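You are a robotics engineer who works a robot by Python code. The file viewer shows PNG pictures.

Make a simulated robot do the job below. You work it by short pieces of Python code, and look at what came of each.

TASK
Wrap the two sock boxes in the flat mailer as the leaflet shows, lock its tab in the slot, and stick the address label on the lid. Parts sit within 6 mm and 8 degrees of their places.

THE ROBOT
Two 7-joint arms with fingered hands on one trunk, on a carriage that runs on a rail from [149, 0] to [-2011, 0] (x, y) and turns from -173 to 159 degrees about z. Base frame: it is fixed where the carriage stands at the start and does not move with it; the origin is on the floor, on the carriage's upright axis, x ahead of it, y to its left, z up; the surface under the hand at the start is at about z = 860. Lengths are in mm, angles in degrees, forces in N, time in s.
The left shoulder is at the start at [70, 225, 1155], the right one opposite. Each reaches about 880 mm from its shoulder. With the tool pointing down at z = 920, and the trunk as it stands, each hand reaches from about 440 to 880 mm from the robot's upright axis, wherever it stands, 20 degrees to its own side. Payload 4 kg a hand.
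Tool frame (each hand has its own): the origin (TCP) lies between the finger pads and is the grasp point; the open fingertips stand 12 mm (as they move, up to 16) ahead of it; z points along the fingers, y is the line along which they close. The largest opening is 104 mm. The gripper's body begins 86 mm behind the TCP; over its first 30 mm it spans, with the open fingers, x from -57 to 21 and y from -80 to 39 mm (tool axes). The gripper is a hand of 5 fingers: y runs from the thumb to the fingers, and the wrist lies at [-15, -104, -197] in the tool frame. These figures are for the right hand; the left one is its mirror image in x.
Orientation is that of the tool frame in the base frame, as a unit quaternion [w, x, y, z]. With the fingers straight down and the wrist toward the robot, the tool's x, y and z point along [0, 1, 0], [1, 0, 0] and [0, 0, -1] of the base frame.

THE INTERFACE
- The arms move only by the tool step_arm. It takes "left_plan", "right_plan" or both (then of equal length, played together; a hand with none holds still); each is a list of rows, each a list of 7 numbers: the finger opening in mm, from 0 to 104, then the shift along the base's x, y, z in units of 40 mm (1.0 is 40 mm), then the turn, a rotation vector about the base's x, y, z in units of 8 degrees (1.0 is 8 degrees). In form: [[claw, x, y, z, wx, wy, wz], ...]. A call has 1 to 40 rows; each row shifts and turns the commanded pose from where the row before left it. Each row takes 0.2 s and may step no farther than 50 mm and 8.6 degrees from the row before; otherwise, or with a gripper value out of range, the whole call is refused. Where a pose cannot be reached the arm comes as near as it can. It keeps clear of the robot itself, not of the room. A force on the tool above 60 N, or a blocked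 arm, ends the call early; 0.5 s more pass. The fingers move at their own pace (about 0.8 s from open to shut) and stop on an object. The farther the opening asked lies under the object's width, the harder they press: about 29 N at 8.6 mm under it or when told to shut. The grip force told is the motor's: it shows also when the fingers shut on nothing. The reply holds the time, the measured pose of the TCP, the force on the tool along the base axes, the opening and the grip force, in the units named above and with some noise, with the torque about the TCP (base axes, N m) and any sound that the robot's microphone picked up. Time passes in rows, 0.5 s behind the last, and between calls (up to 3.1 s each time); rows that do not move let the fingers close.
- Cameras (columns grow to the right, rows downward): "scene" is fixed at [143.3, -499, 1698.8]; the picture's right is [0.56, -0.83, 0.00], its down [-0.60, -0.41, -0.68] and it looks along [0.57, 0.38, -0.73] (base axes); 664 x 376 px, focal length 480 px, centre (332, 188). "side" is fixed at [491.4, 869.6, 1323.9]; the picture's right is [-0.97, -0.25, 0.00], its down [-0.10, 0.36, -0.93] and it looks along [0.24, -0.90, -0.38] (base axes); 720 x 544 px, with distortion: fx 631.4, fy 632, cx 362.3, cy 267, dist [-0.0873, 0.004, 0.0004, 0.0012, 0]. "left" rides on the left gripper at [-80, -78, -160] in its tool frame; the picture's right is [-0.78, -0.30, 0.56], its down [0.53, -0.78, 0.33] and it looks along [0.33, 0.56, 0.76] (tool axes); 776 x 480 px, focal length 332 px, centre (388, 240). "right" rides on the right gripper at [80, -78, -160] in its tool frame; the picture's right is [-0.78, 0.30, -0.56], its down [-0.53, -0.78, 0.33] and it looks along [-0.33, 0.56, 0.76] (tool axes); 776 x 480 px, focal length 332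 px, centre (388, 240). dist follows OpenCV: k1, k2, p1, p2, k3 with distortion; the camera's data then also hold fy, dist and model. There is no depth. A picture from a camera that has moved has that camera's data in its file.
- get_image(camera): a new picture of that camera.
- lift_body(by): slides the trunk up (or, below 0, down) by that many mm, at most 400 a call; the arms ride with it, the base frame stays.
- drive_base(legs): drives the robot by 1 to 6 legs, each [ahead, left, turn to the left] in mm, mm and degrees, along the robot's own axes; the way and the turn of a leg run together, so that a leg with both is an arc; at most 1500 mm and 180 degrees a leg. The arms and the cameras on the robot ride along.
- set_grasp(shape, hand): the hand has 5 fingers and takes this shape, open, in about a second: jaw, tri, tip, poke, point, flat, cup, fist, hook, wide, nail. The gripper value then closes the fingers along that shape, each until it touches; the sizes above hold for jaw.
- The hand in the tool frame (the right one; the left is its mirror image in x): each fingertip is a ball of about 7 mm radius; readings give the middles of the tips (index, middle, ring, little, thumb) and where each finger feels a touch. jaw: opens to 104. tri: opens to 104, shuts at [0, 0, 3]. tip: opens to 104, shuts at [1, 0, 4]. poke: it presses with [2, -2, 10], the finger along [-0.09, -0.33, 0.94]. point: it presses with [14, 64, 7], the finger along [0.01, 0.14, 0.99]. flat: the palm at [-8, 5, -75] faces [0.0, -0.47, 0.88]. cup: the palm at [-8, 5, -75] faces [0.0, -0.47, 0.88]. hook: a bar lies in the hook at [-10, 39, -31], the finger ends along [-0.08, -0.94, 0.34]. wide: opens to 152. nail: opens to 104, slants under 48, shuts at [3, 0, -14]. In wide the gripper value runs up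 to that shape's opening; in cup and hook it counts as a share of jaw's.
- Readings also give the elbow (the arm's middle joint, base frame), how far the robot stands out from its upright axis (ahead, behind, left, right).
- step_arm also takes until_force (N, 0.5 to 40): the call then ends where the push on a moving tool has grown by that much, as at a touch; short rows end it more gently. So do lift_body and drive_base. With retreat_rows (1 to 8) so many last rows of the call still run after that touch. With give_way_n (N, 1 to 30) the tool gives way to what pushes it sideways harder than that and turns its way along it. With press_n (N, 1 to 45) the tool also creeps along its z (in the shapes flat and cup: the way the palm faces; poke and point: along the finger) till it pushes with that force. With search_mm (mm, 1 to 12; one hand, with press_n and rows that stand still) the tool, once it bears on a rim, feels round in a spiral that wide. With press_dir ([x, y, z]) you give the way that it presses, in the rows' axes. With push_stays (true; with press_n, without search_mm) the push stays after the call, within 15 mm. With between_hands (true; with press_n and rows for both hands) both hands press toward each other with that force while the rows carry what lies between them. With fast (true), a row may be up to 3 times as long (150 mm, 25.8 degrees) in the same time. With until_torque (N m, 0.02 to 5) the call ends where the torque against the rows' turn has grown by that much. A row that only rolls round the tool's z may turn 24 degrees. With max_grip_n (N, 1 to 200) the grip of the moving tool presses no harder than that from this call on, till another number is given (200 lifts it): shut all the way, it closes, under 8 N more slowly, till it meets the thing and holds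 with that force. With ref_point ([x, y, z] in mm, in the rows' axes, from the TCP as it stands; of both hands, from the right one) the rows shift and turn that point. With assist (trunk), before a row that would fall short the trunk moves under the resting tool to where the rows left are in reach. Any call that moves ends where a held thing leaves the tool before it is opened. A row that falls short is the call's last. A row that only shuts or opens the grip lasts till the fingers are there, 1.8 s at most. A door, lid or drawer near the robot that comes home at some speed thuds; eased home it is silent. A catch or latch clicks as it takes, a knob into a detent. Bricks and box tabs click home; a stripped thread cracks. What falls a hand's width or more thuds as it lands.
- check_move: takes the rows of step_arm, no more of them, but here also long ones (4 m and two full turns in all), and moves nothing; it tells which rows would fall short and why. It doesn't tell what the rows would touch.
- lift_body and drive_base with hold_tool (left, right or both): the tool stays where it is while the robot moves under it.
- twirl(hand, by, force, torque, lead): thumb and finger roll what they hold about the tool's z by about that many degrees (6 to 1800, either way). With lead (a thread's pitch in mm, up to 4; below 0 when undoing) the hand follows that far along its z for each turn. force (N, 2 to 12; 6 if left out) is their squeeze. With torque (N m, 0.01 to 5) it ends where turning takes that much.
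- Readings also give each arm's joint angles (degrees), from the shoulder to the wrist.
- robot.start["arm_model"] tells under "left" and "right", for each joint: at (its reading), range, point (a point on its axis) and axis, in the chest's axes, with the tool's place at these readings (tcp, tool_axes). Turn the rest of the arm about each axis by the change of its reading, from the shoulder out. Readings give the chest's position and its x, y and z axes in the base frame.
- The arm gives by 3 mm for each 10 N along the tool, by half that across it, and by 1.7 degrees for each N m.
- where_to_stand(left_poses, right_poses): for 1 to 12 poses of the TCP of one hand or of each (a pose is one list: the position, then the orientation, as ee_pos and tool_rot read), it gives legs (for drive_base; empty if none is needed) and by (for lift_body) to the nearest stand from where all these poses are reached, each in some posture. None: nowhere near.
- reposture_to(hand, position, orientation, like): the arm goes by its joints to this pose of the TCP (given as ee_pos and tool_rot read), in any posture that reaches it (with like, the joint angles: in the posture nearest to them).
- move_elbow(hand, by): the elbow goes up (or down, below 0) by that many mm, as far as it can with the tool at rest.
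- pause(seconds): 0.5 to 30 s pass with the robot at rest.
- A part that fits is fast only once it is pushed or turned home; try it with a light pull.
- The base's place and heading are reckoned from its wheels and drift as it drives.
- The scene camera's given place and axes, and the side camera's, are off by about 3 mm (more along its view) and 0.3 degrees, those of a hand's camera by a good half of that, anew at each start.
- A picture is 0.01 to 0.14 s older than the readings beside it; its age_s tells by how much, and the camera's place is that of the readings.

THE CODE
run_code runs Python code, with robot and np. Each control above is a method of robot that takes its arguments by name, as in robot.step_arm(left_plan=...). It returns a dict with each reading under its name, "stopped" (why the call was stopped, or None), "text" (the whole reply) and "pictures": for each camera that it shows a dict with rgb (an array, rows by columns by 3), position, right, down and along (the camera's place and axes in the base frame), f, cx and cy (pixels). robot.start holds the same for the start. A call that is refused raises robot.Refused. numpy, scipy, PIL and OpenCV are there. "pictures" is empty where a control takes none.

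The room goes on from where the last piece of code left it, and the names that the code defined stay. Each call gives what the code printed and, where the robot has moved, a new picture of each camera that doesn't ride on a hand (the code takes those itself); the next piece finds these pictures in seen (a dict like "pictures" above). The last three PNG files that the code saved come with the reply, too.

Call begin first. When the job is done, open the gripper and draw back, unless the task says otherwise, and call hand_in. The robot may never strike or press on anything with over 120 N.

Request:
begin()

```text
The code runs in /workdir/runs/start0.
time_s: 0.0
left_ee_pos: [643.3, 104.1, 1107.1]
left_tool_rot: [-0.001, 0.707, 0.707, 0.0]
left_wrist_force: [0.1, 0.2, 0.6]
left_wrist_torque: [0.0, 0.01, -0.01]
left_finger_gap: 103.7
left_finger_force: 0.1
left_shape: jaw
left_fingertips: [[-6.2, 57.7, 3.3], [11.9, 58.9, 3.7], [28.7, 59.7, -0.1], [42.6, 56.1, -18.8], [0.4, -59.4, 2.1]]
left_joint angles: [72.8, 12.3, -33.9, 88.0, 30.2, -111.2, 35.2]
left_elbow: [395.1, 288.9, 1071.4]
right_ee_pos: [493.9, -383.2, 1135.1]
right_tool_rot: [0.0, 0.707, 0.708, 0.0]
right_wrist_force: [1.4, -0.1, -1.2]
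right_wrist_torque: [-0.01, -0.01, 0.02]
right_finger_gap: 103.5
right_finger_force: 0.0
right_shape: jaw
right_fingertips: [[5.6, 57.6, 3.4], [-10.9, 58.9, 3.8], [-27.6, 58.4, 0.2], [-42.9, 57.4, -19.3], [-0.3, -59.0, 1.5]]
right_joint angles: [-4.0, 115.9, 18.8, 111.6, 100.5, -60.3, 32.1]
right_elbow: [100.7, -527.8, 1308.4]
trunk travel left (down, up): [-650.0, 290.0]
robot x, y, heading: [3.0, 1.3, 0.0]
stands out: [719.0, 2231.0, 360.0, 607.0]
chest position: [-0.5, -0.4, 1155.0]
chest axes: [[1.0, 0.0, 0.0], [0.0, 1.0, 0.0], [0.0, 0.0, 1.0]]
at 0 s; pictures: scene, side
```

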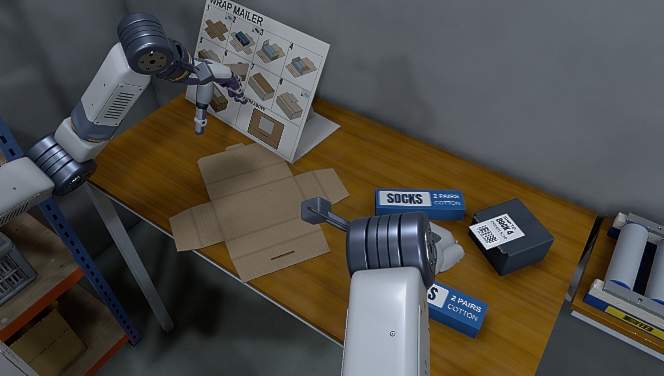

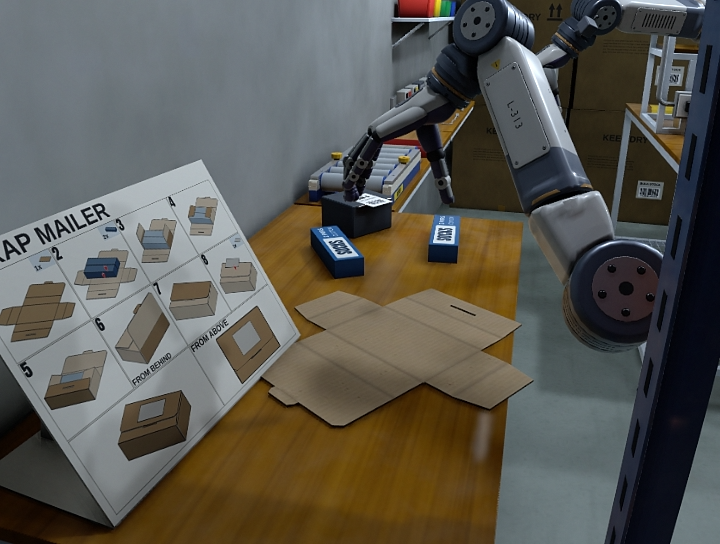

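```python
from PIL import Image
import json
print(robot.start.keys())
print(robot.start['arm_model'])
for c in ['left','right','scene','side']:
    r=robot.get_image(camera=c)
    p=r['pictures'][c]
    print(c,{k:v for k,v in p.items() if k!='rgb'})
    if c in('left','right'): Image.fromarray(p['rgb']).save(c+'.png')
p=r['pictures']['side']
Image.fromarray(p['rgb']).crop((0,150,320,530)).resize((1120,1330),Image.LANCZOS).save('leaf.png')
```

```text
dict_keys(['stopped', 'text', 'time_s', 'left_ee_pos', 'left_tool_rot', 'left_wrist_force', 'left_wrist_torque', 'left_finger_gap', 'left_finger_force', 'left_shape', 'left_fingertips', 'left_joint angles', 'left_elbow', 'right_ee_pos', 'right_tool_rot', 'right_wrist_force', 'right_wrist_torque', 'right_finger_gap', 'right_finger_force', 'right_shape', 'right_fingertips', 'right_joint angles', 'right_elbow', 'trunk travel left (down, up)', 'robot x, y, heading', 'stands out', 'chest position', 'chest axes', 'pictures', 'arm_model'])
{'left': {'at': [72.77, 12.32, -33.9, 88.03, 30.24, -111.17, 35.18], 'range': [[-66.0, 170.0], [-23.0, 147.0], [-147.0, 147.0], [2.0, 144.0], [-164.0, 164.0], [-115.0, 115.0], [-172.0, 172.0]], 'point': [[70.0, 155.0, 0.0], [70.0, 225.0, 0.0], [165.2, 246.7, -29.5], [394.4, 286.6, -83.2], [452.9, 236.2, -13.0], [538.1, 119.3, 149.5], [571.1, 119.3, 105.6]], 'axis': [[0.0, -1.0, 0.0], [0.2962, 0.0, 0.9551], [-0.9331, -0.2133, 0.2894], [0.0039, -0.8109, -0.5852], [-0.3913, 0.5373, -0.7471], [-0.4602, -0.8173, -0.3467], [-0.6018, 0.0, 0.7986]], 'slides': [False, False, False, False, False, False, False], 'tcp': [642.5, 104.3, -47.7], 'tool_axes': [[0.0, 1.0, 0.0], [1.0, 0.0, 0.0], [0.0, 0.0, -1.0]]}, 'right': {'at': [-4.01, 115.86, 18.79, 111.57, 100.48, -60.31, 32.09], 'range': [[-66.0, 170.0], [-23.0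, 147.0], [-147.0, 147.0], [2.0, 144.0], [-164.0, 164.0], [-115.0, 115.0], [-172.0, 172.0]], 'point': [[70.0, -155.0, 0.0], [70.0, -225.0, 0.0], [73.1, -316.8, 44.4], [99.6, -528.2, 152.4], [198.0, -496.6, 167.0], [390.8, -396.2, 177.3], [423.9, -396.2, 133.4]], 'axis': [[0.0, -1.0, 0.0], [-0.9976, 0.0, 0.0699], [0.0305, -0.8999, 0.4351], [-0.2617, 0.4129, 0.8724], [0.8859, 0.4614, 0.0474], [0.4242, -0.8472, 0.3198], [0.6019, 0.0, -0.7986]], 'slides': [False, False, False, False, False, False, False], 'tcp': [495.3, -381.2, -19.9], 'tool_axes': [[0.0001, 1.0, 0.0], [1.0, -0.0001, 0.0001], [0.0001, 0.0, -1.0]]}}
left {'position': array([ 564.7,   24.8, 1268.6]), 'right': array([-0.2956, -0.7763, -0.5567]), 'down': array([-0.7776,  0.534 , -0.3318]), 'along': array([ 0.5548,  0.3349, -0.7616]), 'f': 331.9, 'cx': 388.0, 'cy': 240.0, 'age_s': 0.044}
right {'position': array([ 417.8, -299.9, 1295.4]), 'right': array([ 0.2942, -0.7752,  0.559 ]), 'down': array([-0.7767, -0.5348, -0.3329]), 'along': array([ 0.557 , -0.3362, -0.7594]), 'f': 331.9, 'cx': 388.0, 'cy': 240.0, 'age_s': 0.044}
scene {'position': array([ 143.3, -499. , 1698.8]), 'right': array([ 0.5598, -0.8286,  0.    ]), 'down': array([-0.604 , -0.4081, -0.6845]), 'along': array([ 0.5672,  0.3832, -0.729 ]), 'f': 479.7, 'cx': 332.0, 'cy': 188.0, 'age_s': 0.039}
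side {'position': array([ 491.4,  869.6, 1323.9]), 'right': array([-0.9672, -0.2539,  0.    ]), 'down': array([-0.0955,  0.3637, -0.9266]), 'along': array([ 0.2352, -0.8963, -0.376 ]), 'f': 631.4, 'cx': 362.3, 'cy': 267.0, 'fy': 632.0, 'dist': array([-0.0873,  0.004 ,  0.0004,  0.0012,  0.    ]), 'model': 'radial', 'age_s': 0.036}
at 0 s; pictures: left.png, right.png, leaf.png
```

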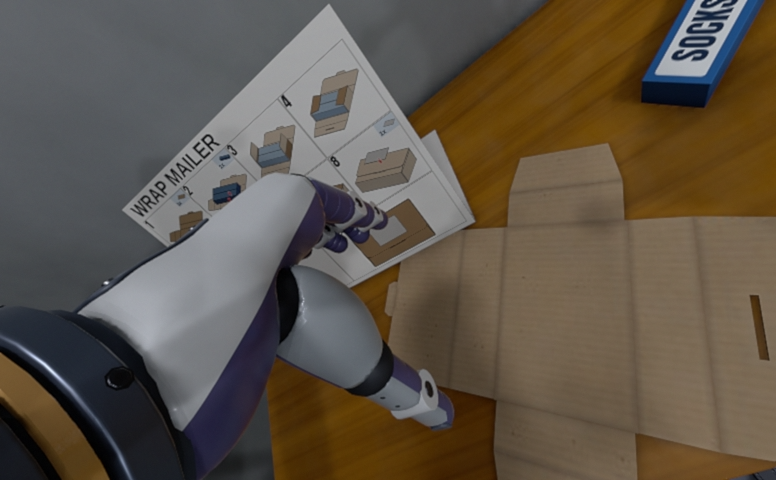

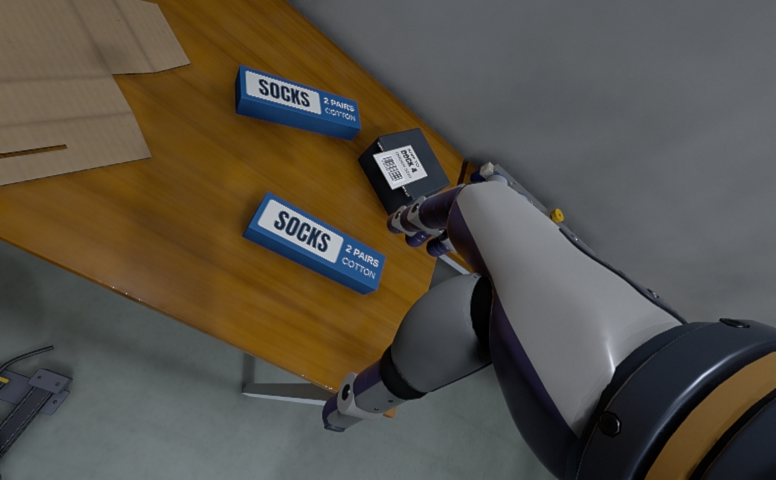

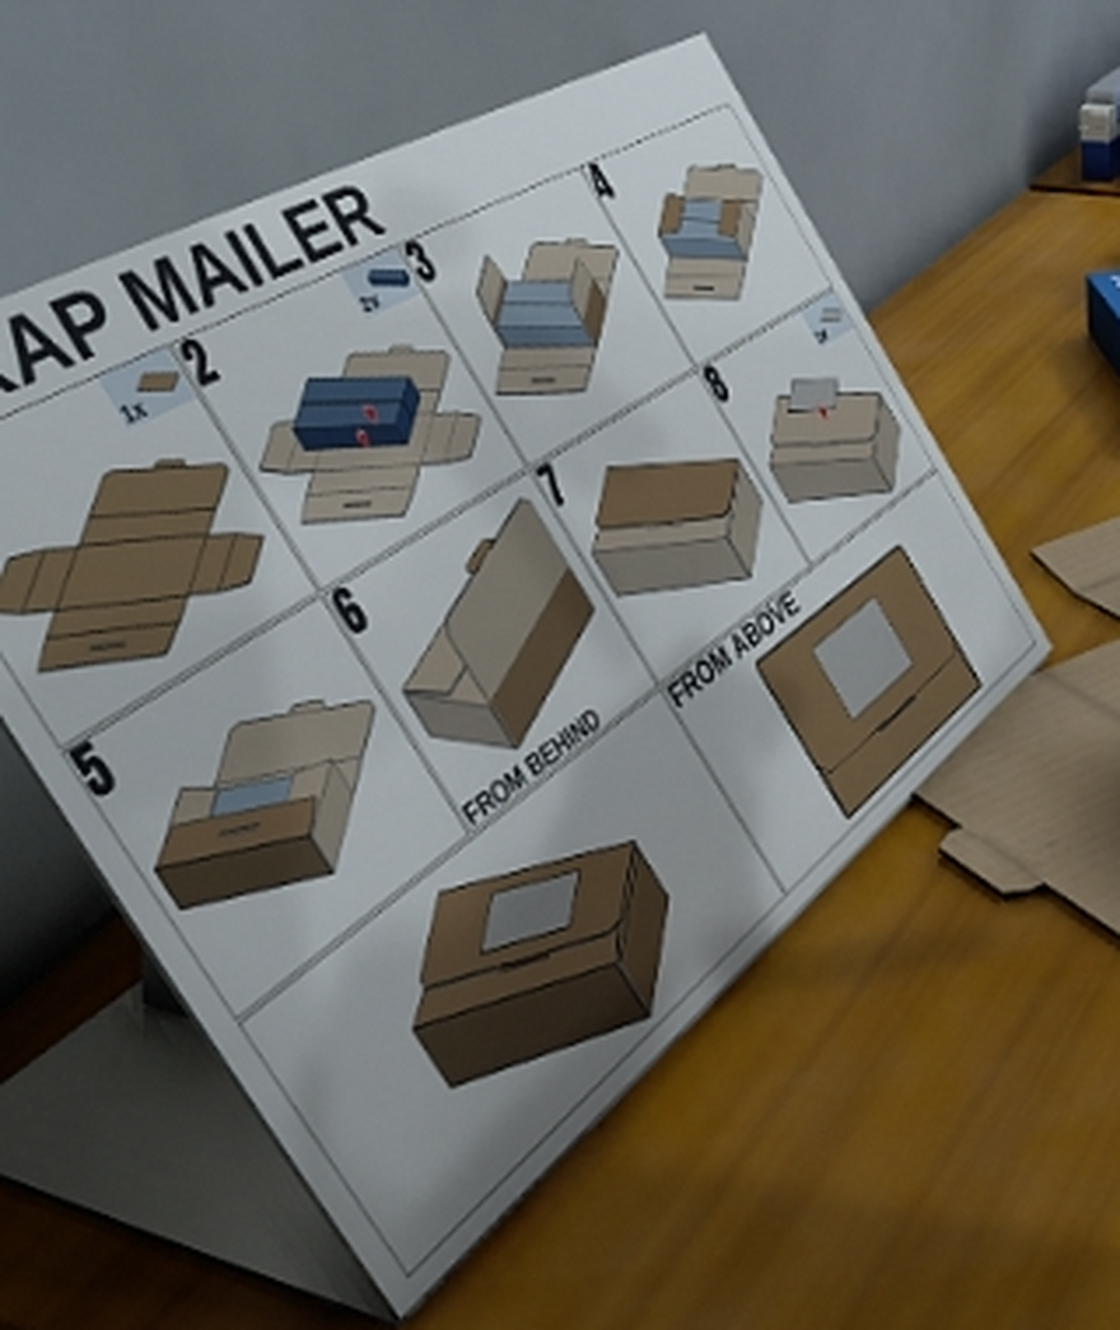

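```python
import cv2
from scipy.spatial.transform import Rotation as Rot, Slerp
np.set_printoptions(precision=1,suppress=True,linewidth=160)
S=dict(robot.start)
def upd(r):
    global S
    for k,v in r.items():
        if k not in('pictures',): S[k]=v
    return r
def q2R(q): return Rot.from_quat([q[1],q[2],q[3],q[0]]).as_matrix()
def R2q(R):
    q=Rot.from_matrix(R).as_quat(); return [float(q[3]),float(q[0]),float(q[1]),float(q[2])]
def ray(p,u,v):
    if 'dist' in p and p['dist'] is not None:
        K=np.array([[p['f'],0,p['cx']],[0,p.get('fy',p['f']),p['cy']],[0,0,1]])
        x,y=cv2.undistortPoints(np.array([[[u,v]]],float),K,np.array(p['dist'])).ravel()
    else: x,y=(u-p['cx'])/p['f'],(v-p['cy'])/p['f']
    d=np.array(p['along'])+x*np.array(p['right'])+y*np.array(p['down'])
    return np.array(p['position'],float),d/np.linalg.norm(d)
def onz(p,u,v,z=860):
    o,d=ray(p,u,v); return o+d*(z-o[2])/d[2]
def proj(p,X):
    X=np.atleast_2d(np.array(X,float))-np.array(p['position'])
    x=X@np.array(p['right']);y=X@np.array(p['down']);z=X@np.array(p['along'])
    x=x/z;y=y/z
    if 'dist' in p and p['dist'] is not None:
        k1,k2,p1,p2,k3=p['dist'];r2=x*x+y*y;s=1+k1*r2+k2*r2**2+k3*r2**3
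        x,y=x*s+2*p1*x*y+p2*(r2+2*x*x),y*s+p1*(r2+2*y*y)+2*p2*x*y
    return np.c_[p['cx']+p['f']*x,p['cy']+p.get('fy',p['f'])*y]
def tri(*obs):
    A=np.zeros((3,3));b=np.zeros(3);rs=[]
    for p,u,v in obs:
        o,d=ray(p,u,v);M=np.eye(3)-np.outer(d,d);A+=M;b+=M@o;rs.append((M,o))
    X=np.linalg.solve(A,b)
    return X,np.array([np.linalg.norm(M@(X-o)) for M,o in rs])
def pic(c,name=None):
    r=robot.get_image(camera=c);p=r['pictures'][c]
    if name: Image.fromarray(p['rgb']).save(name+'.png')
    return p
def crop(p,box,s,name):
    im=Image.fromarray(p['rgb']).crop(box); im=im.resize((int(im.width*s),int(im.height*s)),Image.BICUBIC); im.save(name+'.png')
def ortho(p,x0,x1,y0,y1,z,s,name=None,grid=20):
    # top view: up = +x, left = +y
    H=int((x1-x0)*s);W=int((y1-y0)*s)
    jj,ii=np.meshgrid(np.arange(W),np.arange(H))
    X=np.c_[(x1-ii/s).ravel(),(y1-jj/s).ravel(),np.full(H*W,z)]
    uv=proj(p,X).astype(np.float32)
    im=cv2.remap(np.ascontiguousarray(p['rgb']),uv[:,0].reshape(H,W),uv[:,1].reshape(H,W),cv2.INTER_CUBIC)
    if grid:
        for x in range(int(np.ceil(x0/grid)*grid),int(x1)+1,grid):
            i=int(round((x1-x)*s)); cv2.putText(im,str(x),(2,i+4),0,0.4,(255,255,0),1)
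            for y in range(int(np.ceil(y0/grid)*grid),int(y1)+1,grid):
                j=int(round((y1-y)*s)); cv2.circle(im,(j,i),1,(0,255,255),-1)
        for n,y in enumerate(range(int(np.ceil(y0/grid)*grid),int(y1)+1,grid)):
            j=int(round((y1-y)*s)); cv2.putText(im,str(y),(j-14,12+12*(n%2)),0,0.4,(255,255,0),1)
    if name: Image.fromarray(im).save(name+'.png')
    return im
P0={c:pic(c) for c in ['left','right','scene','side']}
ortho(P0['scene'],380,1000,-650,450,860,1.3,'o1',50)
ortho(P0['side'],380,1000,-650,450,860,1.3,'o2',50)
ortho(P0['left'],380,1000,-650,450,860,1.3,'o3',50)
```

```text
at 0 s; pictures: o1.png, o2.png, o3.png
```

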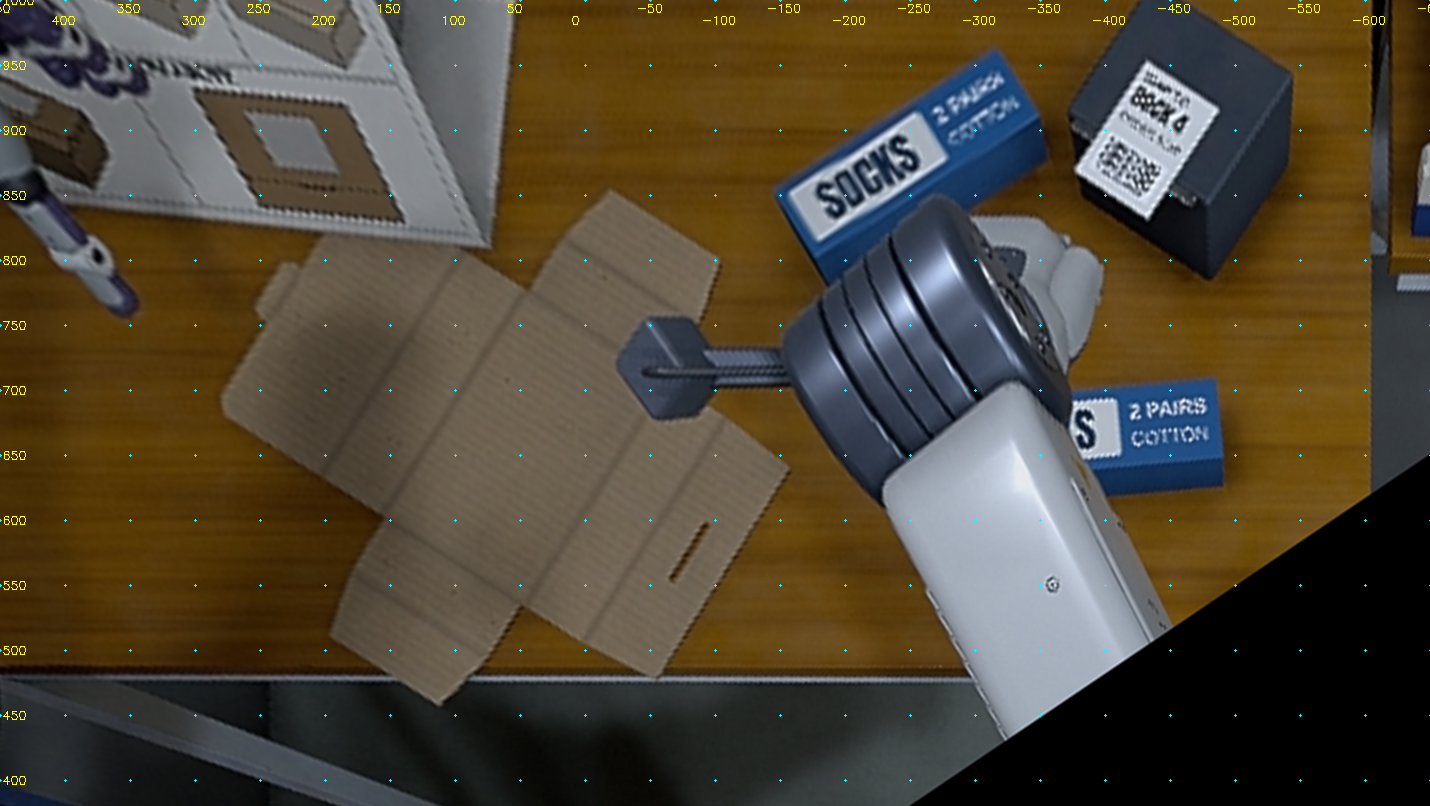

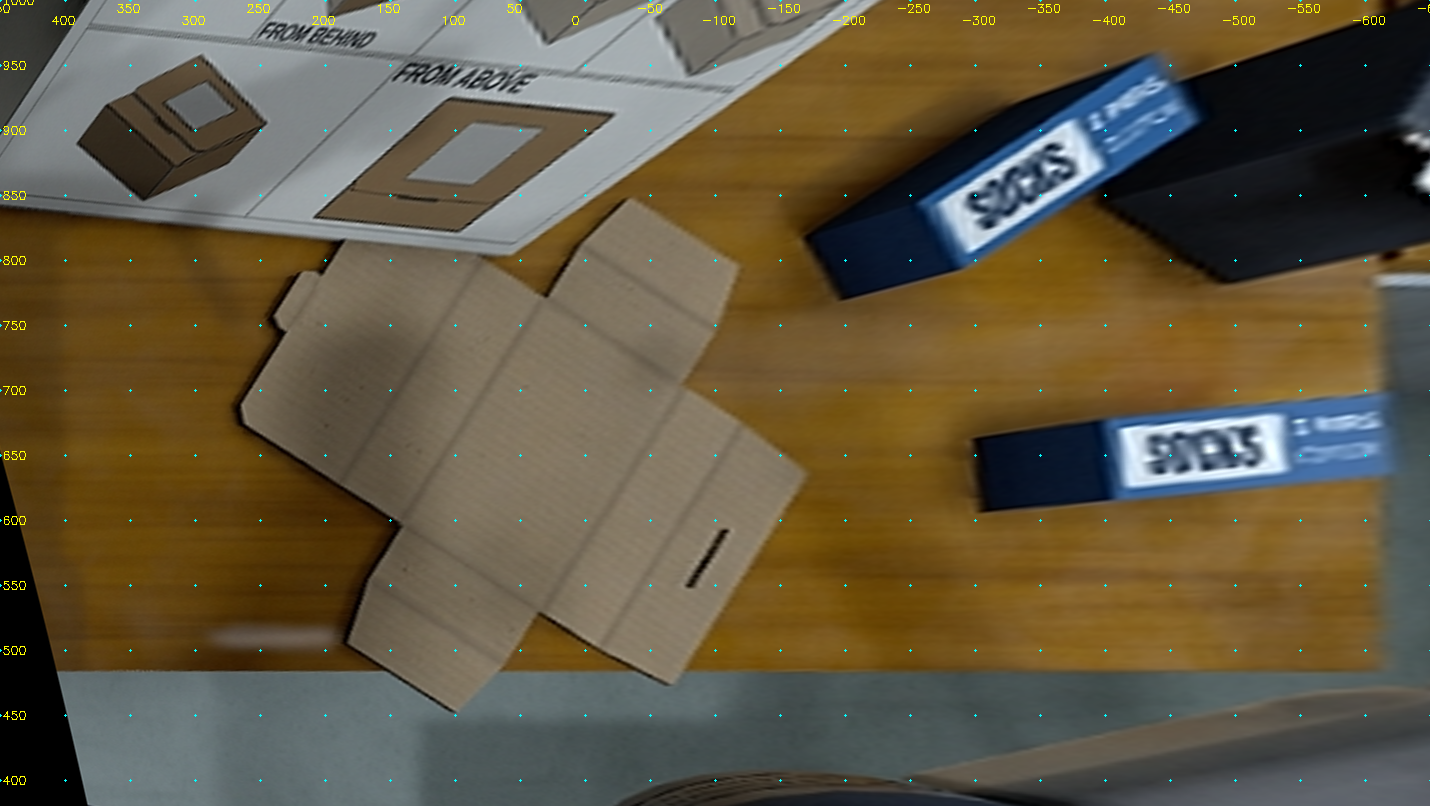

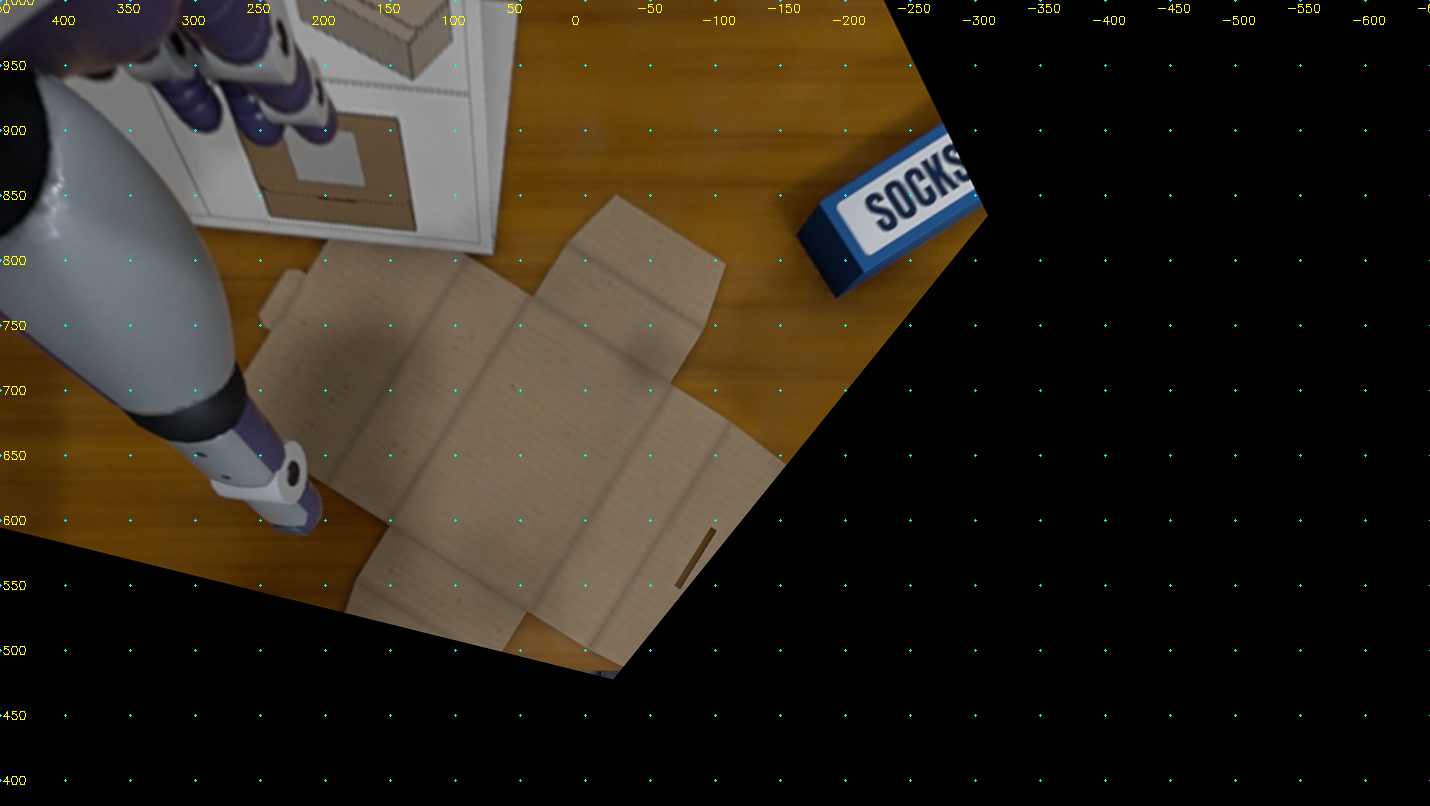

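```python
def pos(h): return np.array(S[h+'_ee_pos'],float)
def rot(h): return q2R(S[h+'_tool_rot'])
R0=np.array([[0,1,0],[1,0,0],[0,0,-1.]])  # columns = tool axes
def Rz(a): return Rot.from_euler('z',a,degrees=True).as_matrix()
def Rax(ax,a): ax=np.array(ax,float); return Rot.from_rotvec(ax/np.linalg.norm(ax)*np.radians(a)).as_matrix()
G={'left':104.,'right':104.}
def rows_to(p0,Ra,p1,Rb,g,step=30,ang=7,n=None):
    d=np.array(p1,float)-p0; rv=np.degrees(Rot.from_matrix(Rb@Ra.T).as_rotvec())
    if n is None: n=int(max(1,np.ceil(np.linalg.norm(d)/step),np.ceil(np.linalg.norm(rv)/ang)))
    return [[float(g)]+[float(x) for x in d/n/40]+[float(x) for x in rv/n/8] for _ in range(n)]
def show(h=None):
    for k in ([h] if h else ['left','right']):
        print(k,'pos',pos(k),'F',S[k+'_wrist_force'],'T',S[k+'_wrist_torque'],'gap',S[k+'_finger_gap'],'gf',S[k+'_finger_force'],'J',S[k+'_joint angles'])
def extra(r):
    known=('time_s','left_ee','right_ee','left_tool','right_tool','left_wrist','right_wrist','left_finger_','right_finger_','left_shape','right_shape','left_fingertips','right_fingertips','left_joint','right_joint','left_elbow','right_elbow','trunk travel','robot x','stands out','chest')
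    for l in r['text'].split('\n'):
        if not l.startswith(known) and l.strip(): print('   >',l)
def step(**kw):
    r=upd(robot.step_arm(**kw))
    extra(r)
    return r
def plan_path(h,wps,g=None,step_=30,ang=7):
    p,R=pos(h),rot(h); rows=[]
    for w in wps:
        p1=np.array(w[0],float) if w[0] is not None else p; R1=w[1] if len(w)>1 and w[1] is not None else R
        gg=w[2] if len(w)>2 else (G[h] if g is None else g)
        rows+=rows_to(p,R,p1,R1,gg,step_,ang); p,R=p1,R1
    return rows
def path(h,wps,g=None,step_=30,ang=7,**kw):
    rows=plan_path(h,wps,g,step_,ang); G[h]=rows[-1][0]
    for i in range(0,len(rows),40):
        r=step(**{h+'_plan':rows[i:i+40]},**kw)
        if r['stopped']: print('STOPPED',r['stopped']); break
    return r
def go(h,p=None,R=None,g=None,step_=30,ang=7,**kw):
    r=path(h,[(p,R)],g,step_,ang,**kw)
    if p is not None and not r['stopped']:
        e=np.linalg.norm(pos(h)-p)
        if e>3: print('  pos err',pos(h)-p)
    if R is not None:
        e=np.degrees(np.linalg.norm(Rot.from_matrix(R@rot(h).T).as_rotvec()))
        if e>2: print('  rot err',e)
    return r
def chk(h,wps):
    rows=plan_path(h,wps,None,150,20)
    r=robot.check_move(**{h+'_plan':rows[:40]}); print(r['text'])
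def grip(h,g,n=1,**kw):
    G[h]=g; return step(**{h+'_plan':[[g,0,0,0,0,0,0]]*n},**kw)
def shape(h,s):
    r=upd(robot.set_grasp(shape=s,hand=h)); G[h]=152. if s=='wide' else 104.; extra(r); return r
chk('left',[([620,160,1150],Rz(-25)@R0)])
r=go('left',[600,170,1130],Rz(25)@R0,g=0)
print(r['text'])
pl=pic('left','left')
```

```text
every row is in reach
left fingertips at the last pose, as now bent (base frame): [[669.0, 130.0, 1147.0], [677.0, 145.0, 1146.0], [686.0, 160.0, 1150.0], [689.0, 175.0, 1169.0], [566.0, 185.0, 1148.0]]
   > left joints allow a turn about the tool's z of: [150.0, -100.0]
time_s: 1.4
left_ee_pos: [599.8, 170.5, 1129.5]
left_tool_rot: [0.002, 0.539, 0.842, 0.0]
left_wrist_force: [0.1, 0.3, 0.3]
left_wrist_torque: [0.01, 0.0, 0.02]
left_finger_gap: 64.6
left_finger_force: 0.1
left_shape: jaw
left_fingertips: [[-6.4, 37.2, 4.7], [10.0, 40.1, 4.4], [27.6, 40.5, 0.1], [42.7, 46.9, -15.5], [0.3, -39.7, 2.7]]
left_joint angles: [89.2, 30.6, -58.1, 96.5, 51.4, -115.2, 71.0]
left_elbow: [373.6, 383.0, 1165.1]
right_ee_pos: [494.1, -383.2, 1135.5]
right_tool_rot: [0.0, 0.707, 0.708, 0.0]
right_wrist_force: [0.8, -0.3, 0.2]
right_wrist_torque: [-0.03, -0.02, -0.03]
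right_finger_gap: 103.5
right_finger_force: 0.0
right_shape: jaw
right_fingertips: [[5.6, 57.6, 3.4], [-10.9, 58.9, 3.8], [-27.6, 58.4, 0.2], [-42.9, 57.4, -19.3], [-0.3, -59.0, 1.5]]
right_joint angles: [-4.0, 115.9, 18.9, 111.5, 100.6, -60.4, 32.0]
right_elbow: [100.7, -527.8, 1308.4]
left joints allow a turn about the tool's z of: [150.0, -100.0]
trunk travel left (down, up): [-650.0, 290.0]
robot x, y, heading: [3.0, 1.3, 0.0]
stands out: [663.0, 2231.0, 462.0, 606.0]
chest position: [-0.1, 1.3, 1154.3]
chest axes: [[1.0, 0.0, -0.0001], [0.0, 1.0, 0.0001], [0.0001, -0.0001, 1.0]]
at 2 s; pictures: scene, side, left.png
```

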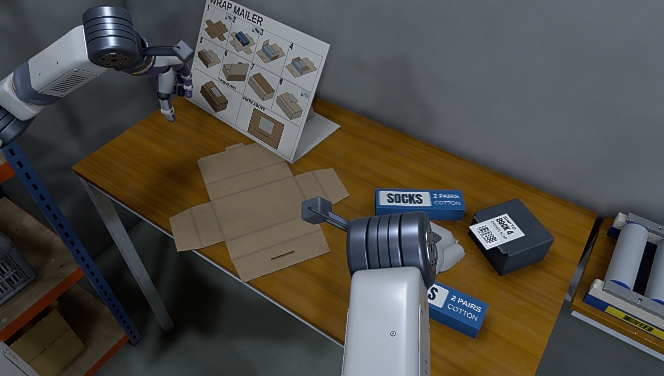

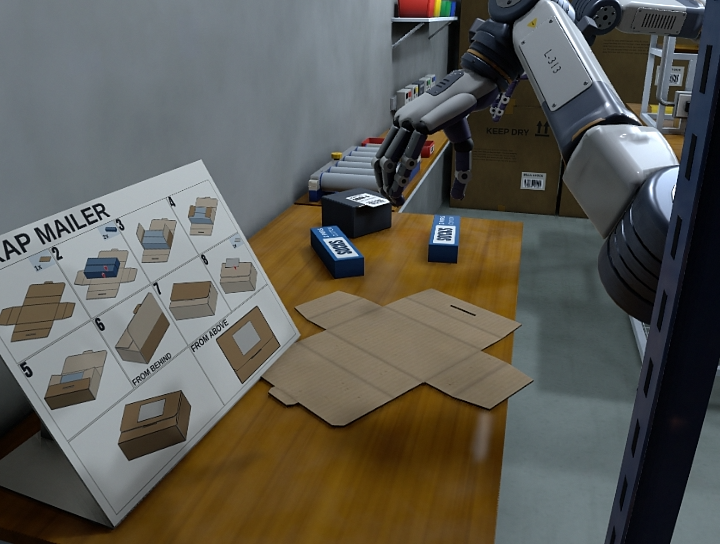

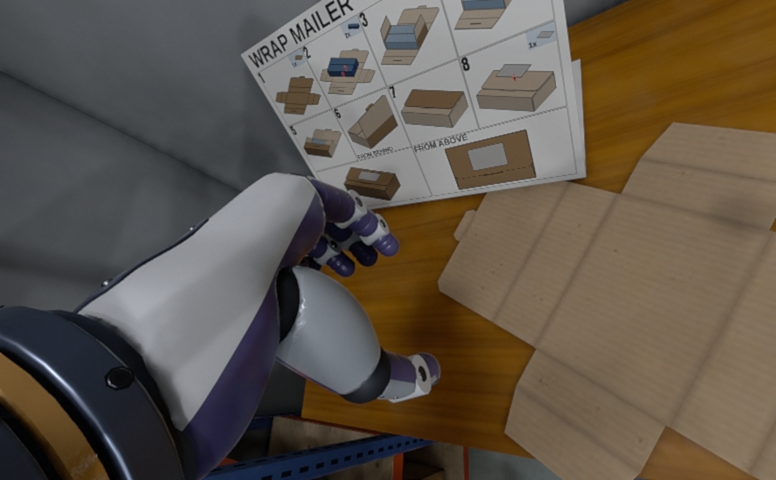

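```python
crop(pl,(400,100,700,280),4.5,'a')
crop(seen['side'],(200,270,400,440),6,'b')
crop(seen['scene'],(180,100,360,220),7,'c')
print(tri((pl,585,178),(P0['left'],475,222),(seen['side'],300,336),(seen['scene'],292,163)))
print(tri((pl,622,193),(P0['left'],508,227),(seen['scene'],294,175)))
```

```text
(array([801.4,  70.2, 865.8]), array([0.9, 1.7, 2.2, 4.3]))
(array([768.8,  37.9, 869.8]), array([0.2, 3.1, 3.2]))
at 2 s; pictures: a.png, b.png, c.png
```

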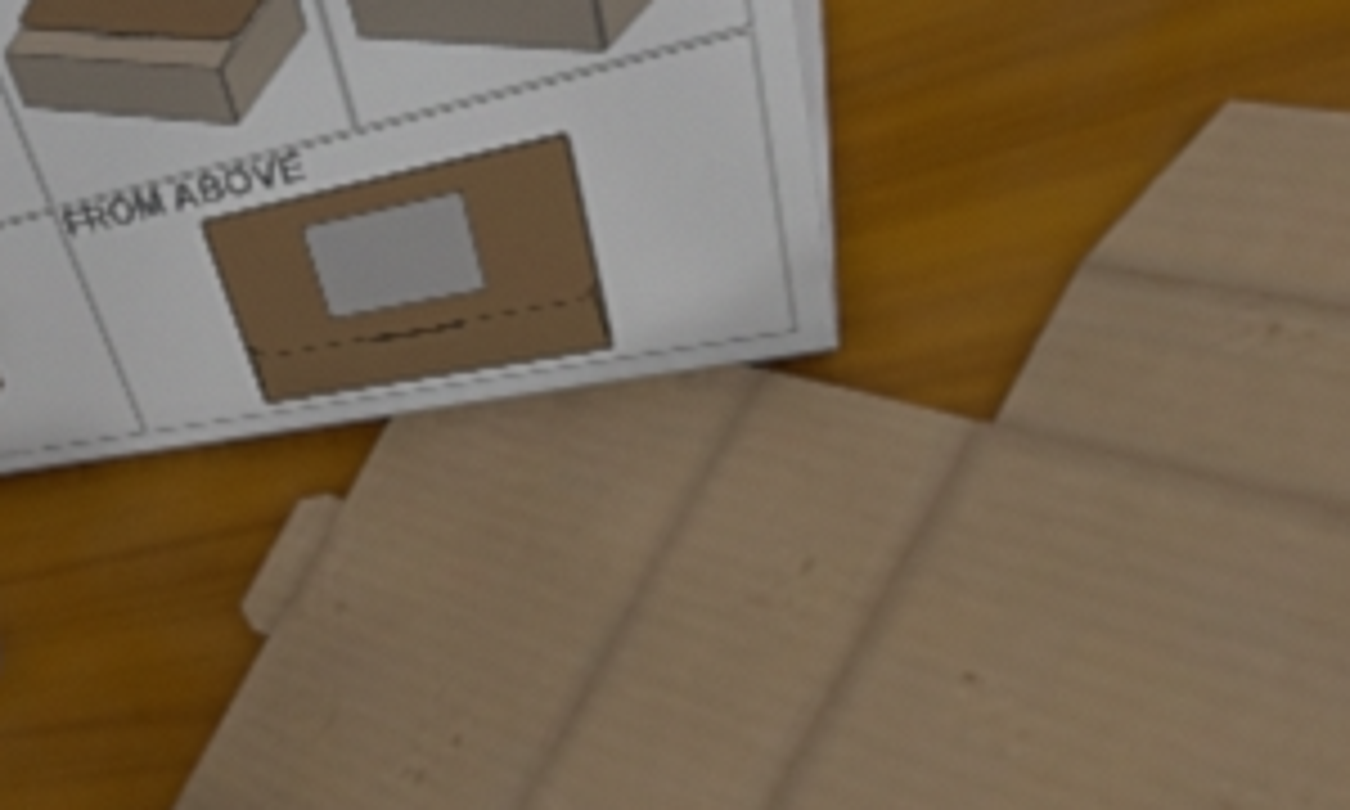

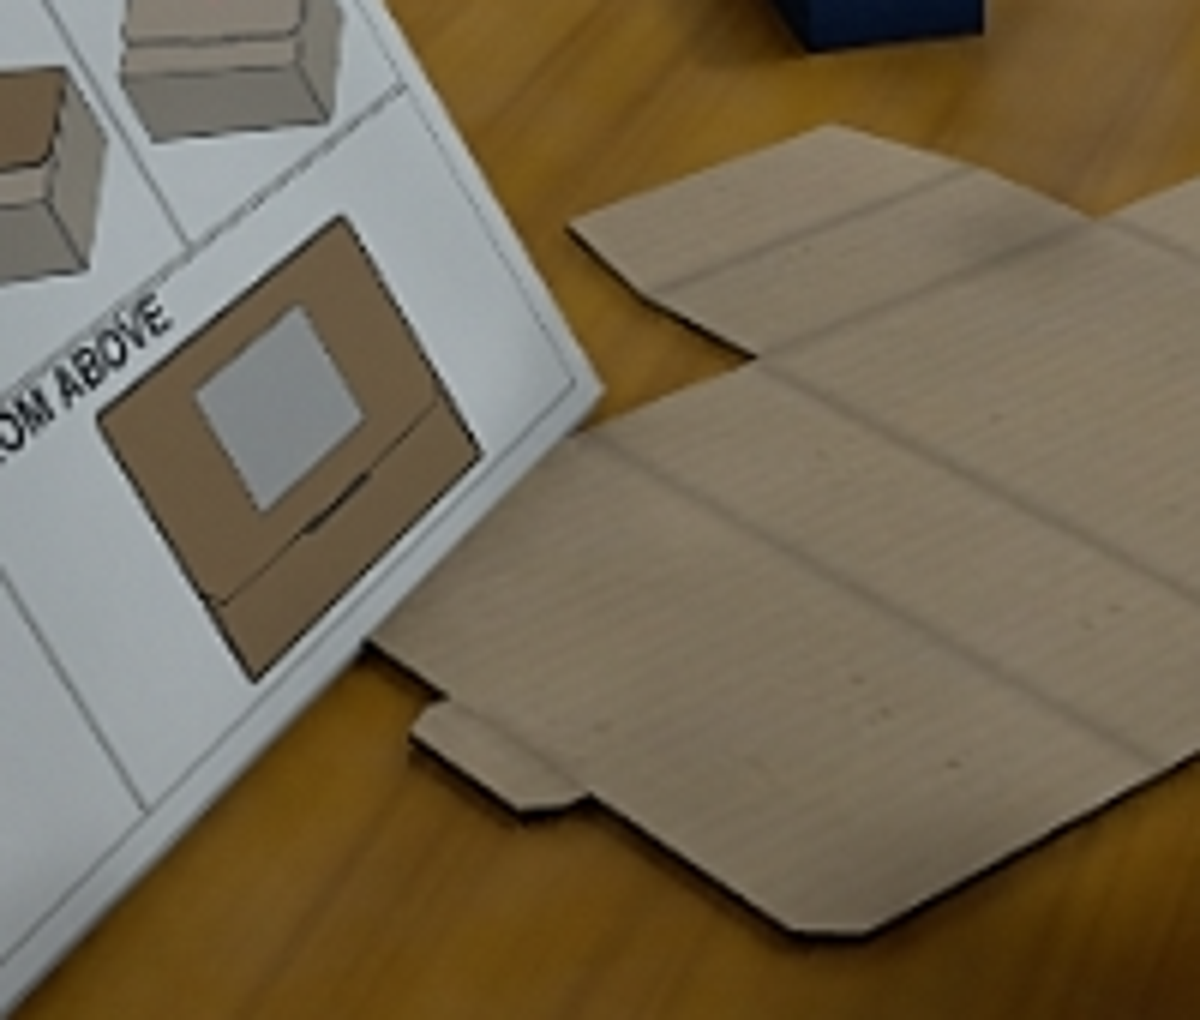

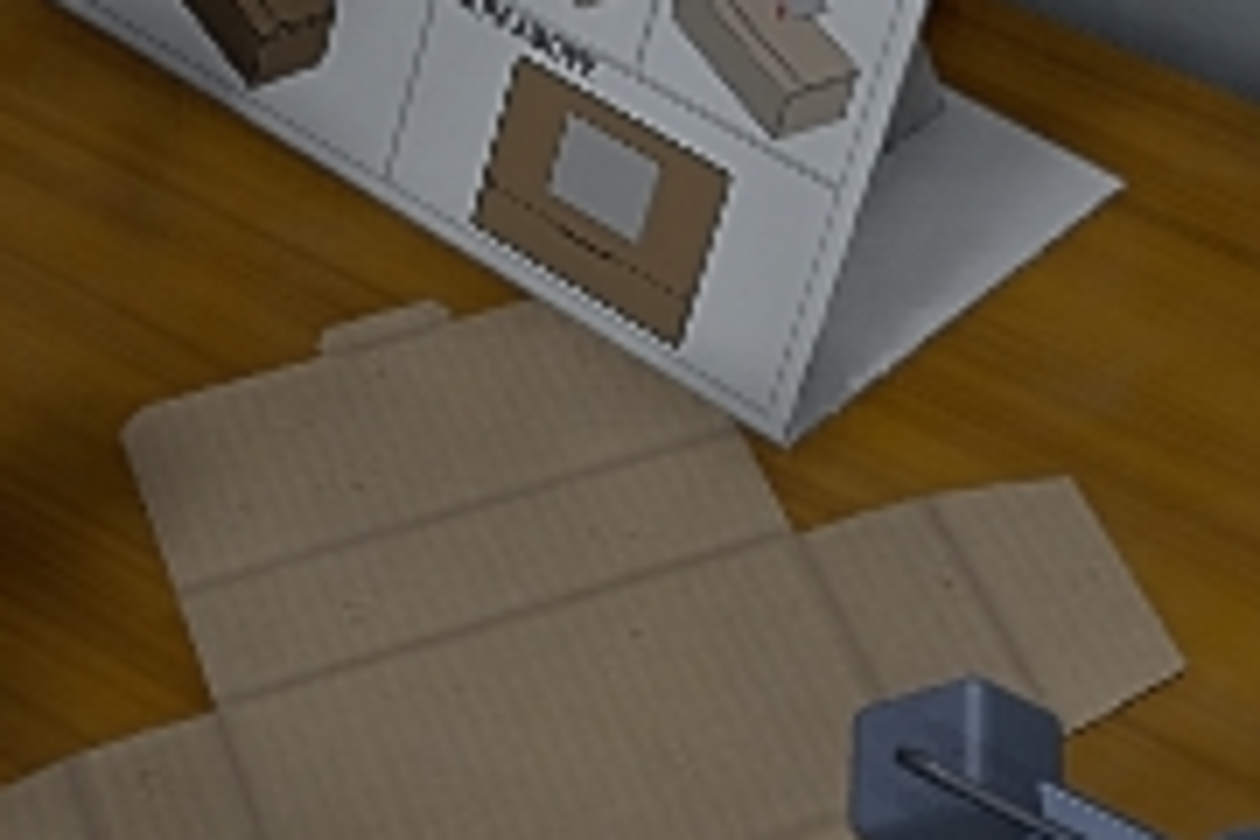

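```python
go('left',[590,230,1080],Rz(-15)@R0,g=0)
go('right',[560,-160,1080],Rz(20)@R0,g=0)
A1=pic('left','a'); A2=pic('right','b'); A3=pic('side'); A4=pic('scene')
show()
```

```text
> left joints allow a turn about the tool's z of: [120.0, -160.0]
   > right joints allow a turn about the tool's z of: [60.0, -90.0]
left pos [ 588.5  227.9 1081.2] F [-0.7, 1.3, 0.7] T [0.02, 0.01, 0.0] gap 0.0 gf 29.2 J [81.8, 51.2, -57.5, 103.2, 69.9, -85.4, 31.9]
right pos [ 560.4 -158.2 1079.6] F [-0.2, -0.1, 0.6] T [0.01, 0.0, 0.01] gap 36.5 gf 0.1 J [-40.8, 139.5, 47.5, 109.0, 96.7, -44.8, 43.9]
at 8 s; pictures: scene, side, a.png, b.png
```

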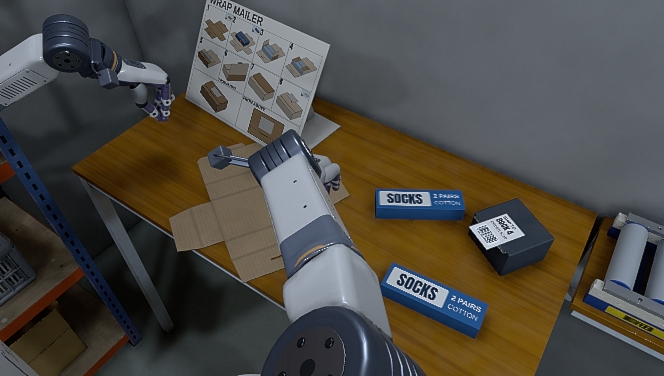

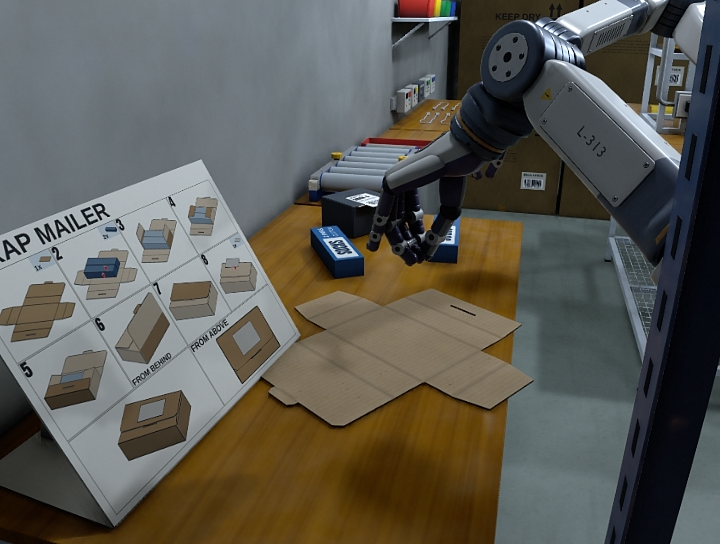

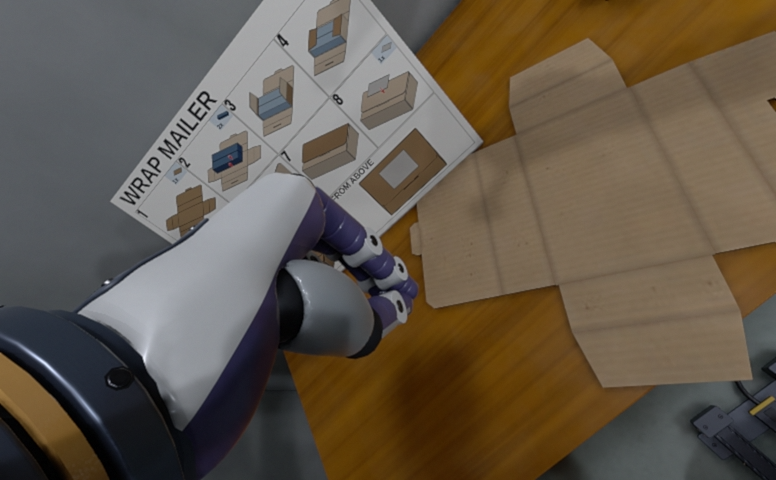

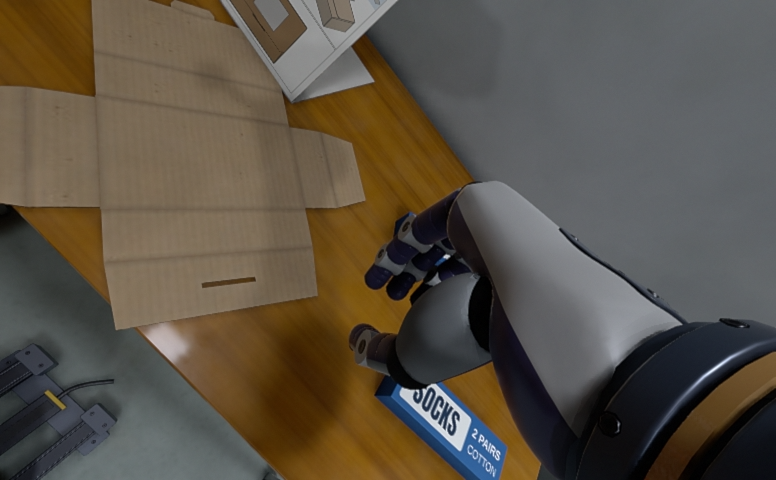

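```python
def sub(p,u,v,w=3):
    g=p['rgb'].astype(np.float32); g=(g[...,2]*1.0+0.3*g[...,1]).astype(np.float32)
    c=np.array([[[u,v]]],np.float32)
    cv2.cornerSubPix(g,c,(w,w),(-1,-1),(cv2.TERM_CRITERIA_EPS+cv2.TERM_CRITERIA_MAX_ITER,40,0.01))
    c=c.ravel()
    if np.hypot(c[0]-u,c[1]-v)>3: return u,v
    return float(c[0]),float(c[1])
def T(name,*obs):
    o=[(p,*sub(p,u,v)) for p,u,v in obs]
    X,e=tri(*[(p,u+0.5,v+0.5) for p,u,v in o]); print(name,X,e); return X
sc=P0['scene']
C={}
C['b_fl']=T('base far-lid',(A1,516,134),(A2,290,126),(A3,326,330),(pl,622,193),(P0['left'],508,227))
C['b_ff']=T('base far-front',(A1,628,87),(A2,305,208),(A3,383,306),(P0['left'],625,220))
C['b_nl']=T('base near-lid',(A1,559,285),(A2,95,96),(A3,425,382),(pl,536,348),(P0['left'],496,401))
C['b_nf']=T('base near-front',(A1,714,254),(A2,100,207),(A3,481,350),(pl,666,426),(P0['left'],636,433))
C['f1']=T('far flap lid-side',(A1,511,76),(A2,352,143),(A3,295,307),(pl,673,123),(P0['left'],520,157))
C['f2']=T('far flap front-side',(A1,588,39),(A2,365,202),(A3,339,291),(P0['left'],609,144))
C['n1']=T('near flap lid-side',(A1,603,387),(A3,490,409),(pl,505,432),(A4,169,218))
C['n2']=T('near flap front-side',(A1,751,379),(A3,533,379),(A4,177,251))
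C['s1']=T('front flap far',(A2,317,295),(A3,432,289),(P0['right'],150,157))
C['s2']=T('front flap near',(A2,116,329),(A3,521,324),(A4,243,281))
C['sl1']=T('slot far',(A2,255,280),(A3,450,305),(P0['right'],67,147),(P0['left'],755,295))
C['sl2']=T('slot near',(A2,202,285),(A3,475,315),(P0['left'],765,360))
C['l1']=T('lid near corner',(A1,435,307),(A3,344,425),(pl,440,290))
C['tab']=T('tab near',(A1,413,251),(A3,287,404),(pl,454,234),(A2,175,1))
```

```text
base far-lid [768.6  39.1 865.4] [0.9 0.2 1.8 1.3 0.5]
base far-front [703.  -64.  864.7] [1.4 0.6 1.8 0.7]
base near-lid [595.4 148.2 864.8] [0.3 1.6 1.8 1.3 1.2]
base near-front [530.3  44.9 865.2] [0.3 1.3 2.  1.7 0.8]
far flap lid-side [844.6 -23.2 866.3] [0.6 0.3 2.2 1.4 0.7]
far flap front-side [ 792.5 -105.8  865.8] [0.9 0.6 0.8 0.5]
near flap lid-side [506.5 190.2 864.8] [0.5 1.8 0.7 1.5]
near flap front-side [453.5 106.3 864.5] [0.7 2.5 1.8]
front flap far [ 634.4 -158.8  864.7] [1.4 1.4 1.3]
front flap near [474.1 -58.5 863.3] [3.  2.7 2.9]
slot far [592.2 -98.7 864.3] [1.6 0.3 0.7 1.1]
slot near [547.3 -69.6 863.9] [0.9 1.3 0.4]
lid near corner [672.5 268.8 865. ] [0.8 1.4 0.7]
tab near [756.  246.1 864.4] [0.6 1.8 1.4 1.3]
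at 8 s; pictures: none, as the robot has not moved
```

```python
L1=T('leaf TL',(A1,111,201),(pl,242,52),(P0['left'],123,209))
L2=T('leaf TR',(P0['left'],330,5),(A3,201,160),(A4,330,44))
L3=T('leaf BR',(A1,483,143),(A2,293,101),(pl,585,178),(A3,300,336))
L4=T('leaf BL',(A3,113,527),(A4,185,98))
T('leaf base',(A2,374,82),(A4,341,126),(P0['left'],436,130),(pl,580,59))
Mc=(C['b_fl']+C['b_ff']+C['b_nl']+C['b_nf'])/4
u=(C['b_fl']+C['b_ff']-C['b_nl']-C['b_nf']);Ma=np.degrees(np.arctan2(u[1],u[0]));print(Mc,Ma)
def orthoF(p,c,a,u0,u1,v0,v1,z,s,name=None,grid=20):
    # up = +u, left = +v  (u at angle a)
    H=int((u1-u0)*s);W=int((v1-v0)*s)
    jj,ii=np.meshgrid(np.arange(W),np.arange(H))
    U=(u1-ii/s).ravel();V=(v1-jj/s).ravel();ca,sa=np.cos(np.radians(a)),np.sin(np.radians(a))
    X=np.c_[c[0]+U*ca-V*sa,c[1]+U*sa+V*ca,np.full(H*W,z)]
    uv=(proj(p,X)-0.5).astype(np.float32)
    im=cv2.remap(np.ascontiguousarray(p['rgb']),uv[:,0].reshape(H,W),uv[:,1].reshape(H,W),cv2.INTER_CUBIC)
    im=np.clip(im*1.35,0,255).astype(np.uint8)
    if grid:
        for x in range(int(np.ceil(u0/grid)*grid),int(u1)+1,grid):
            i=int(round((u1-x)*s)); cv2.putText(im,str(x),(2,i+4),0,0.4,(255,255,0),1)
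            for y in range(int(np.ceil(v0/grid)*grid),int(v1)+1,grid):
                j=int(round((v1-y)*s)); cv2.circle(im,(j,i),1,(0,255,255),-1)
        for n,y in enumerate(range(int(np.ceil(v0/grid)*grid),int(v1)+1,grid)):
            j=int(round((v1-y)*s)); cv2.putText(im,str(y),(j-14,12+12*(n%2)),0,0.4,(255,255,0),1)
    if name: Image.fromarray(im).save(name+'.png')
    return im
orthoF(A1,Mc,Ma,-220,220,-200,250,865,3,'a')
orthoF(A2,Mc,Ma,-220,220,-200,250,865,3,'b')
```

```text
leaf TL [ 987.4  469.2 1128.4] [0.7 1.1 1.1]
leaf TR [ 950.8   53.9 1127.3] [1.8 2.1 2.7]
leaf BR [799.7  69.  866.5] [0.2 0.5 1.4 1.1]
leaf BL [844.6 487.4 866.6] [3.1 3.1]
leaf base [998.4  50.8 859.9] [0.7 2.2 1.4 0.8]
[649.3  42.1 865. ] -32.24227273638607
at 8 s; pictures: a.png, b.png
```

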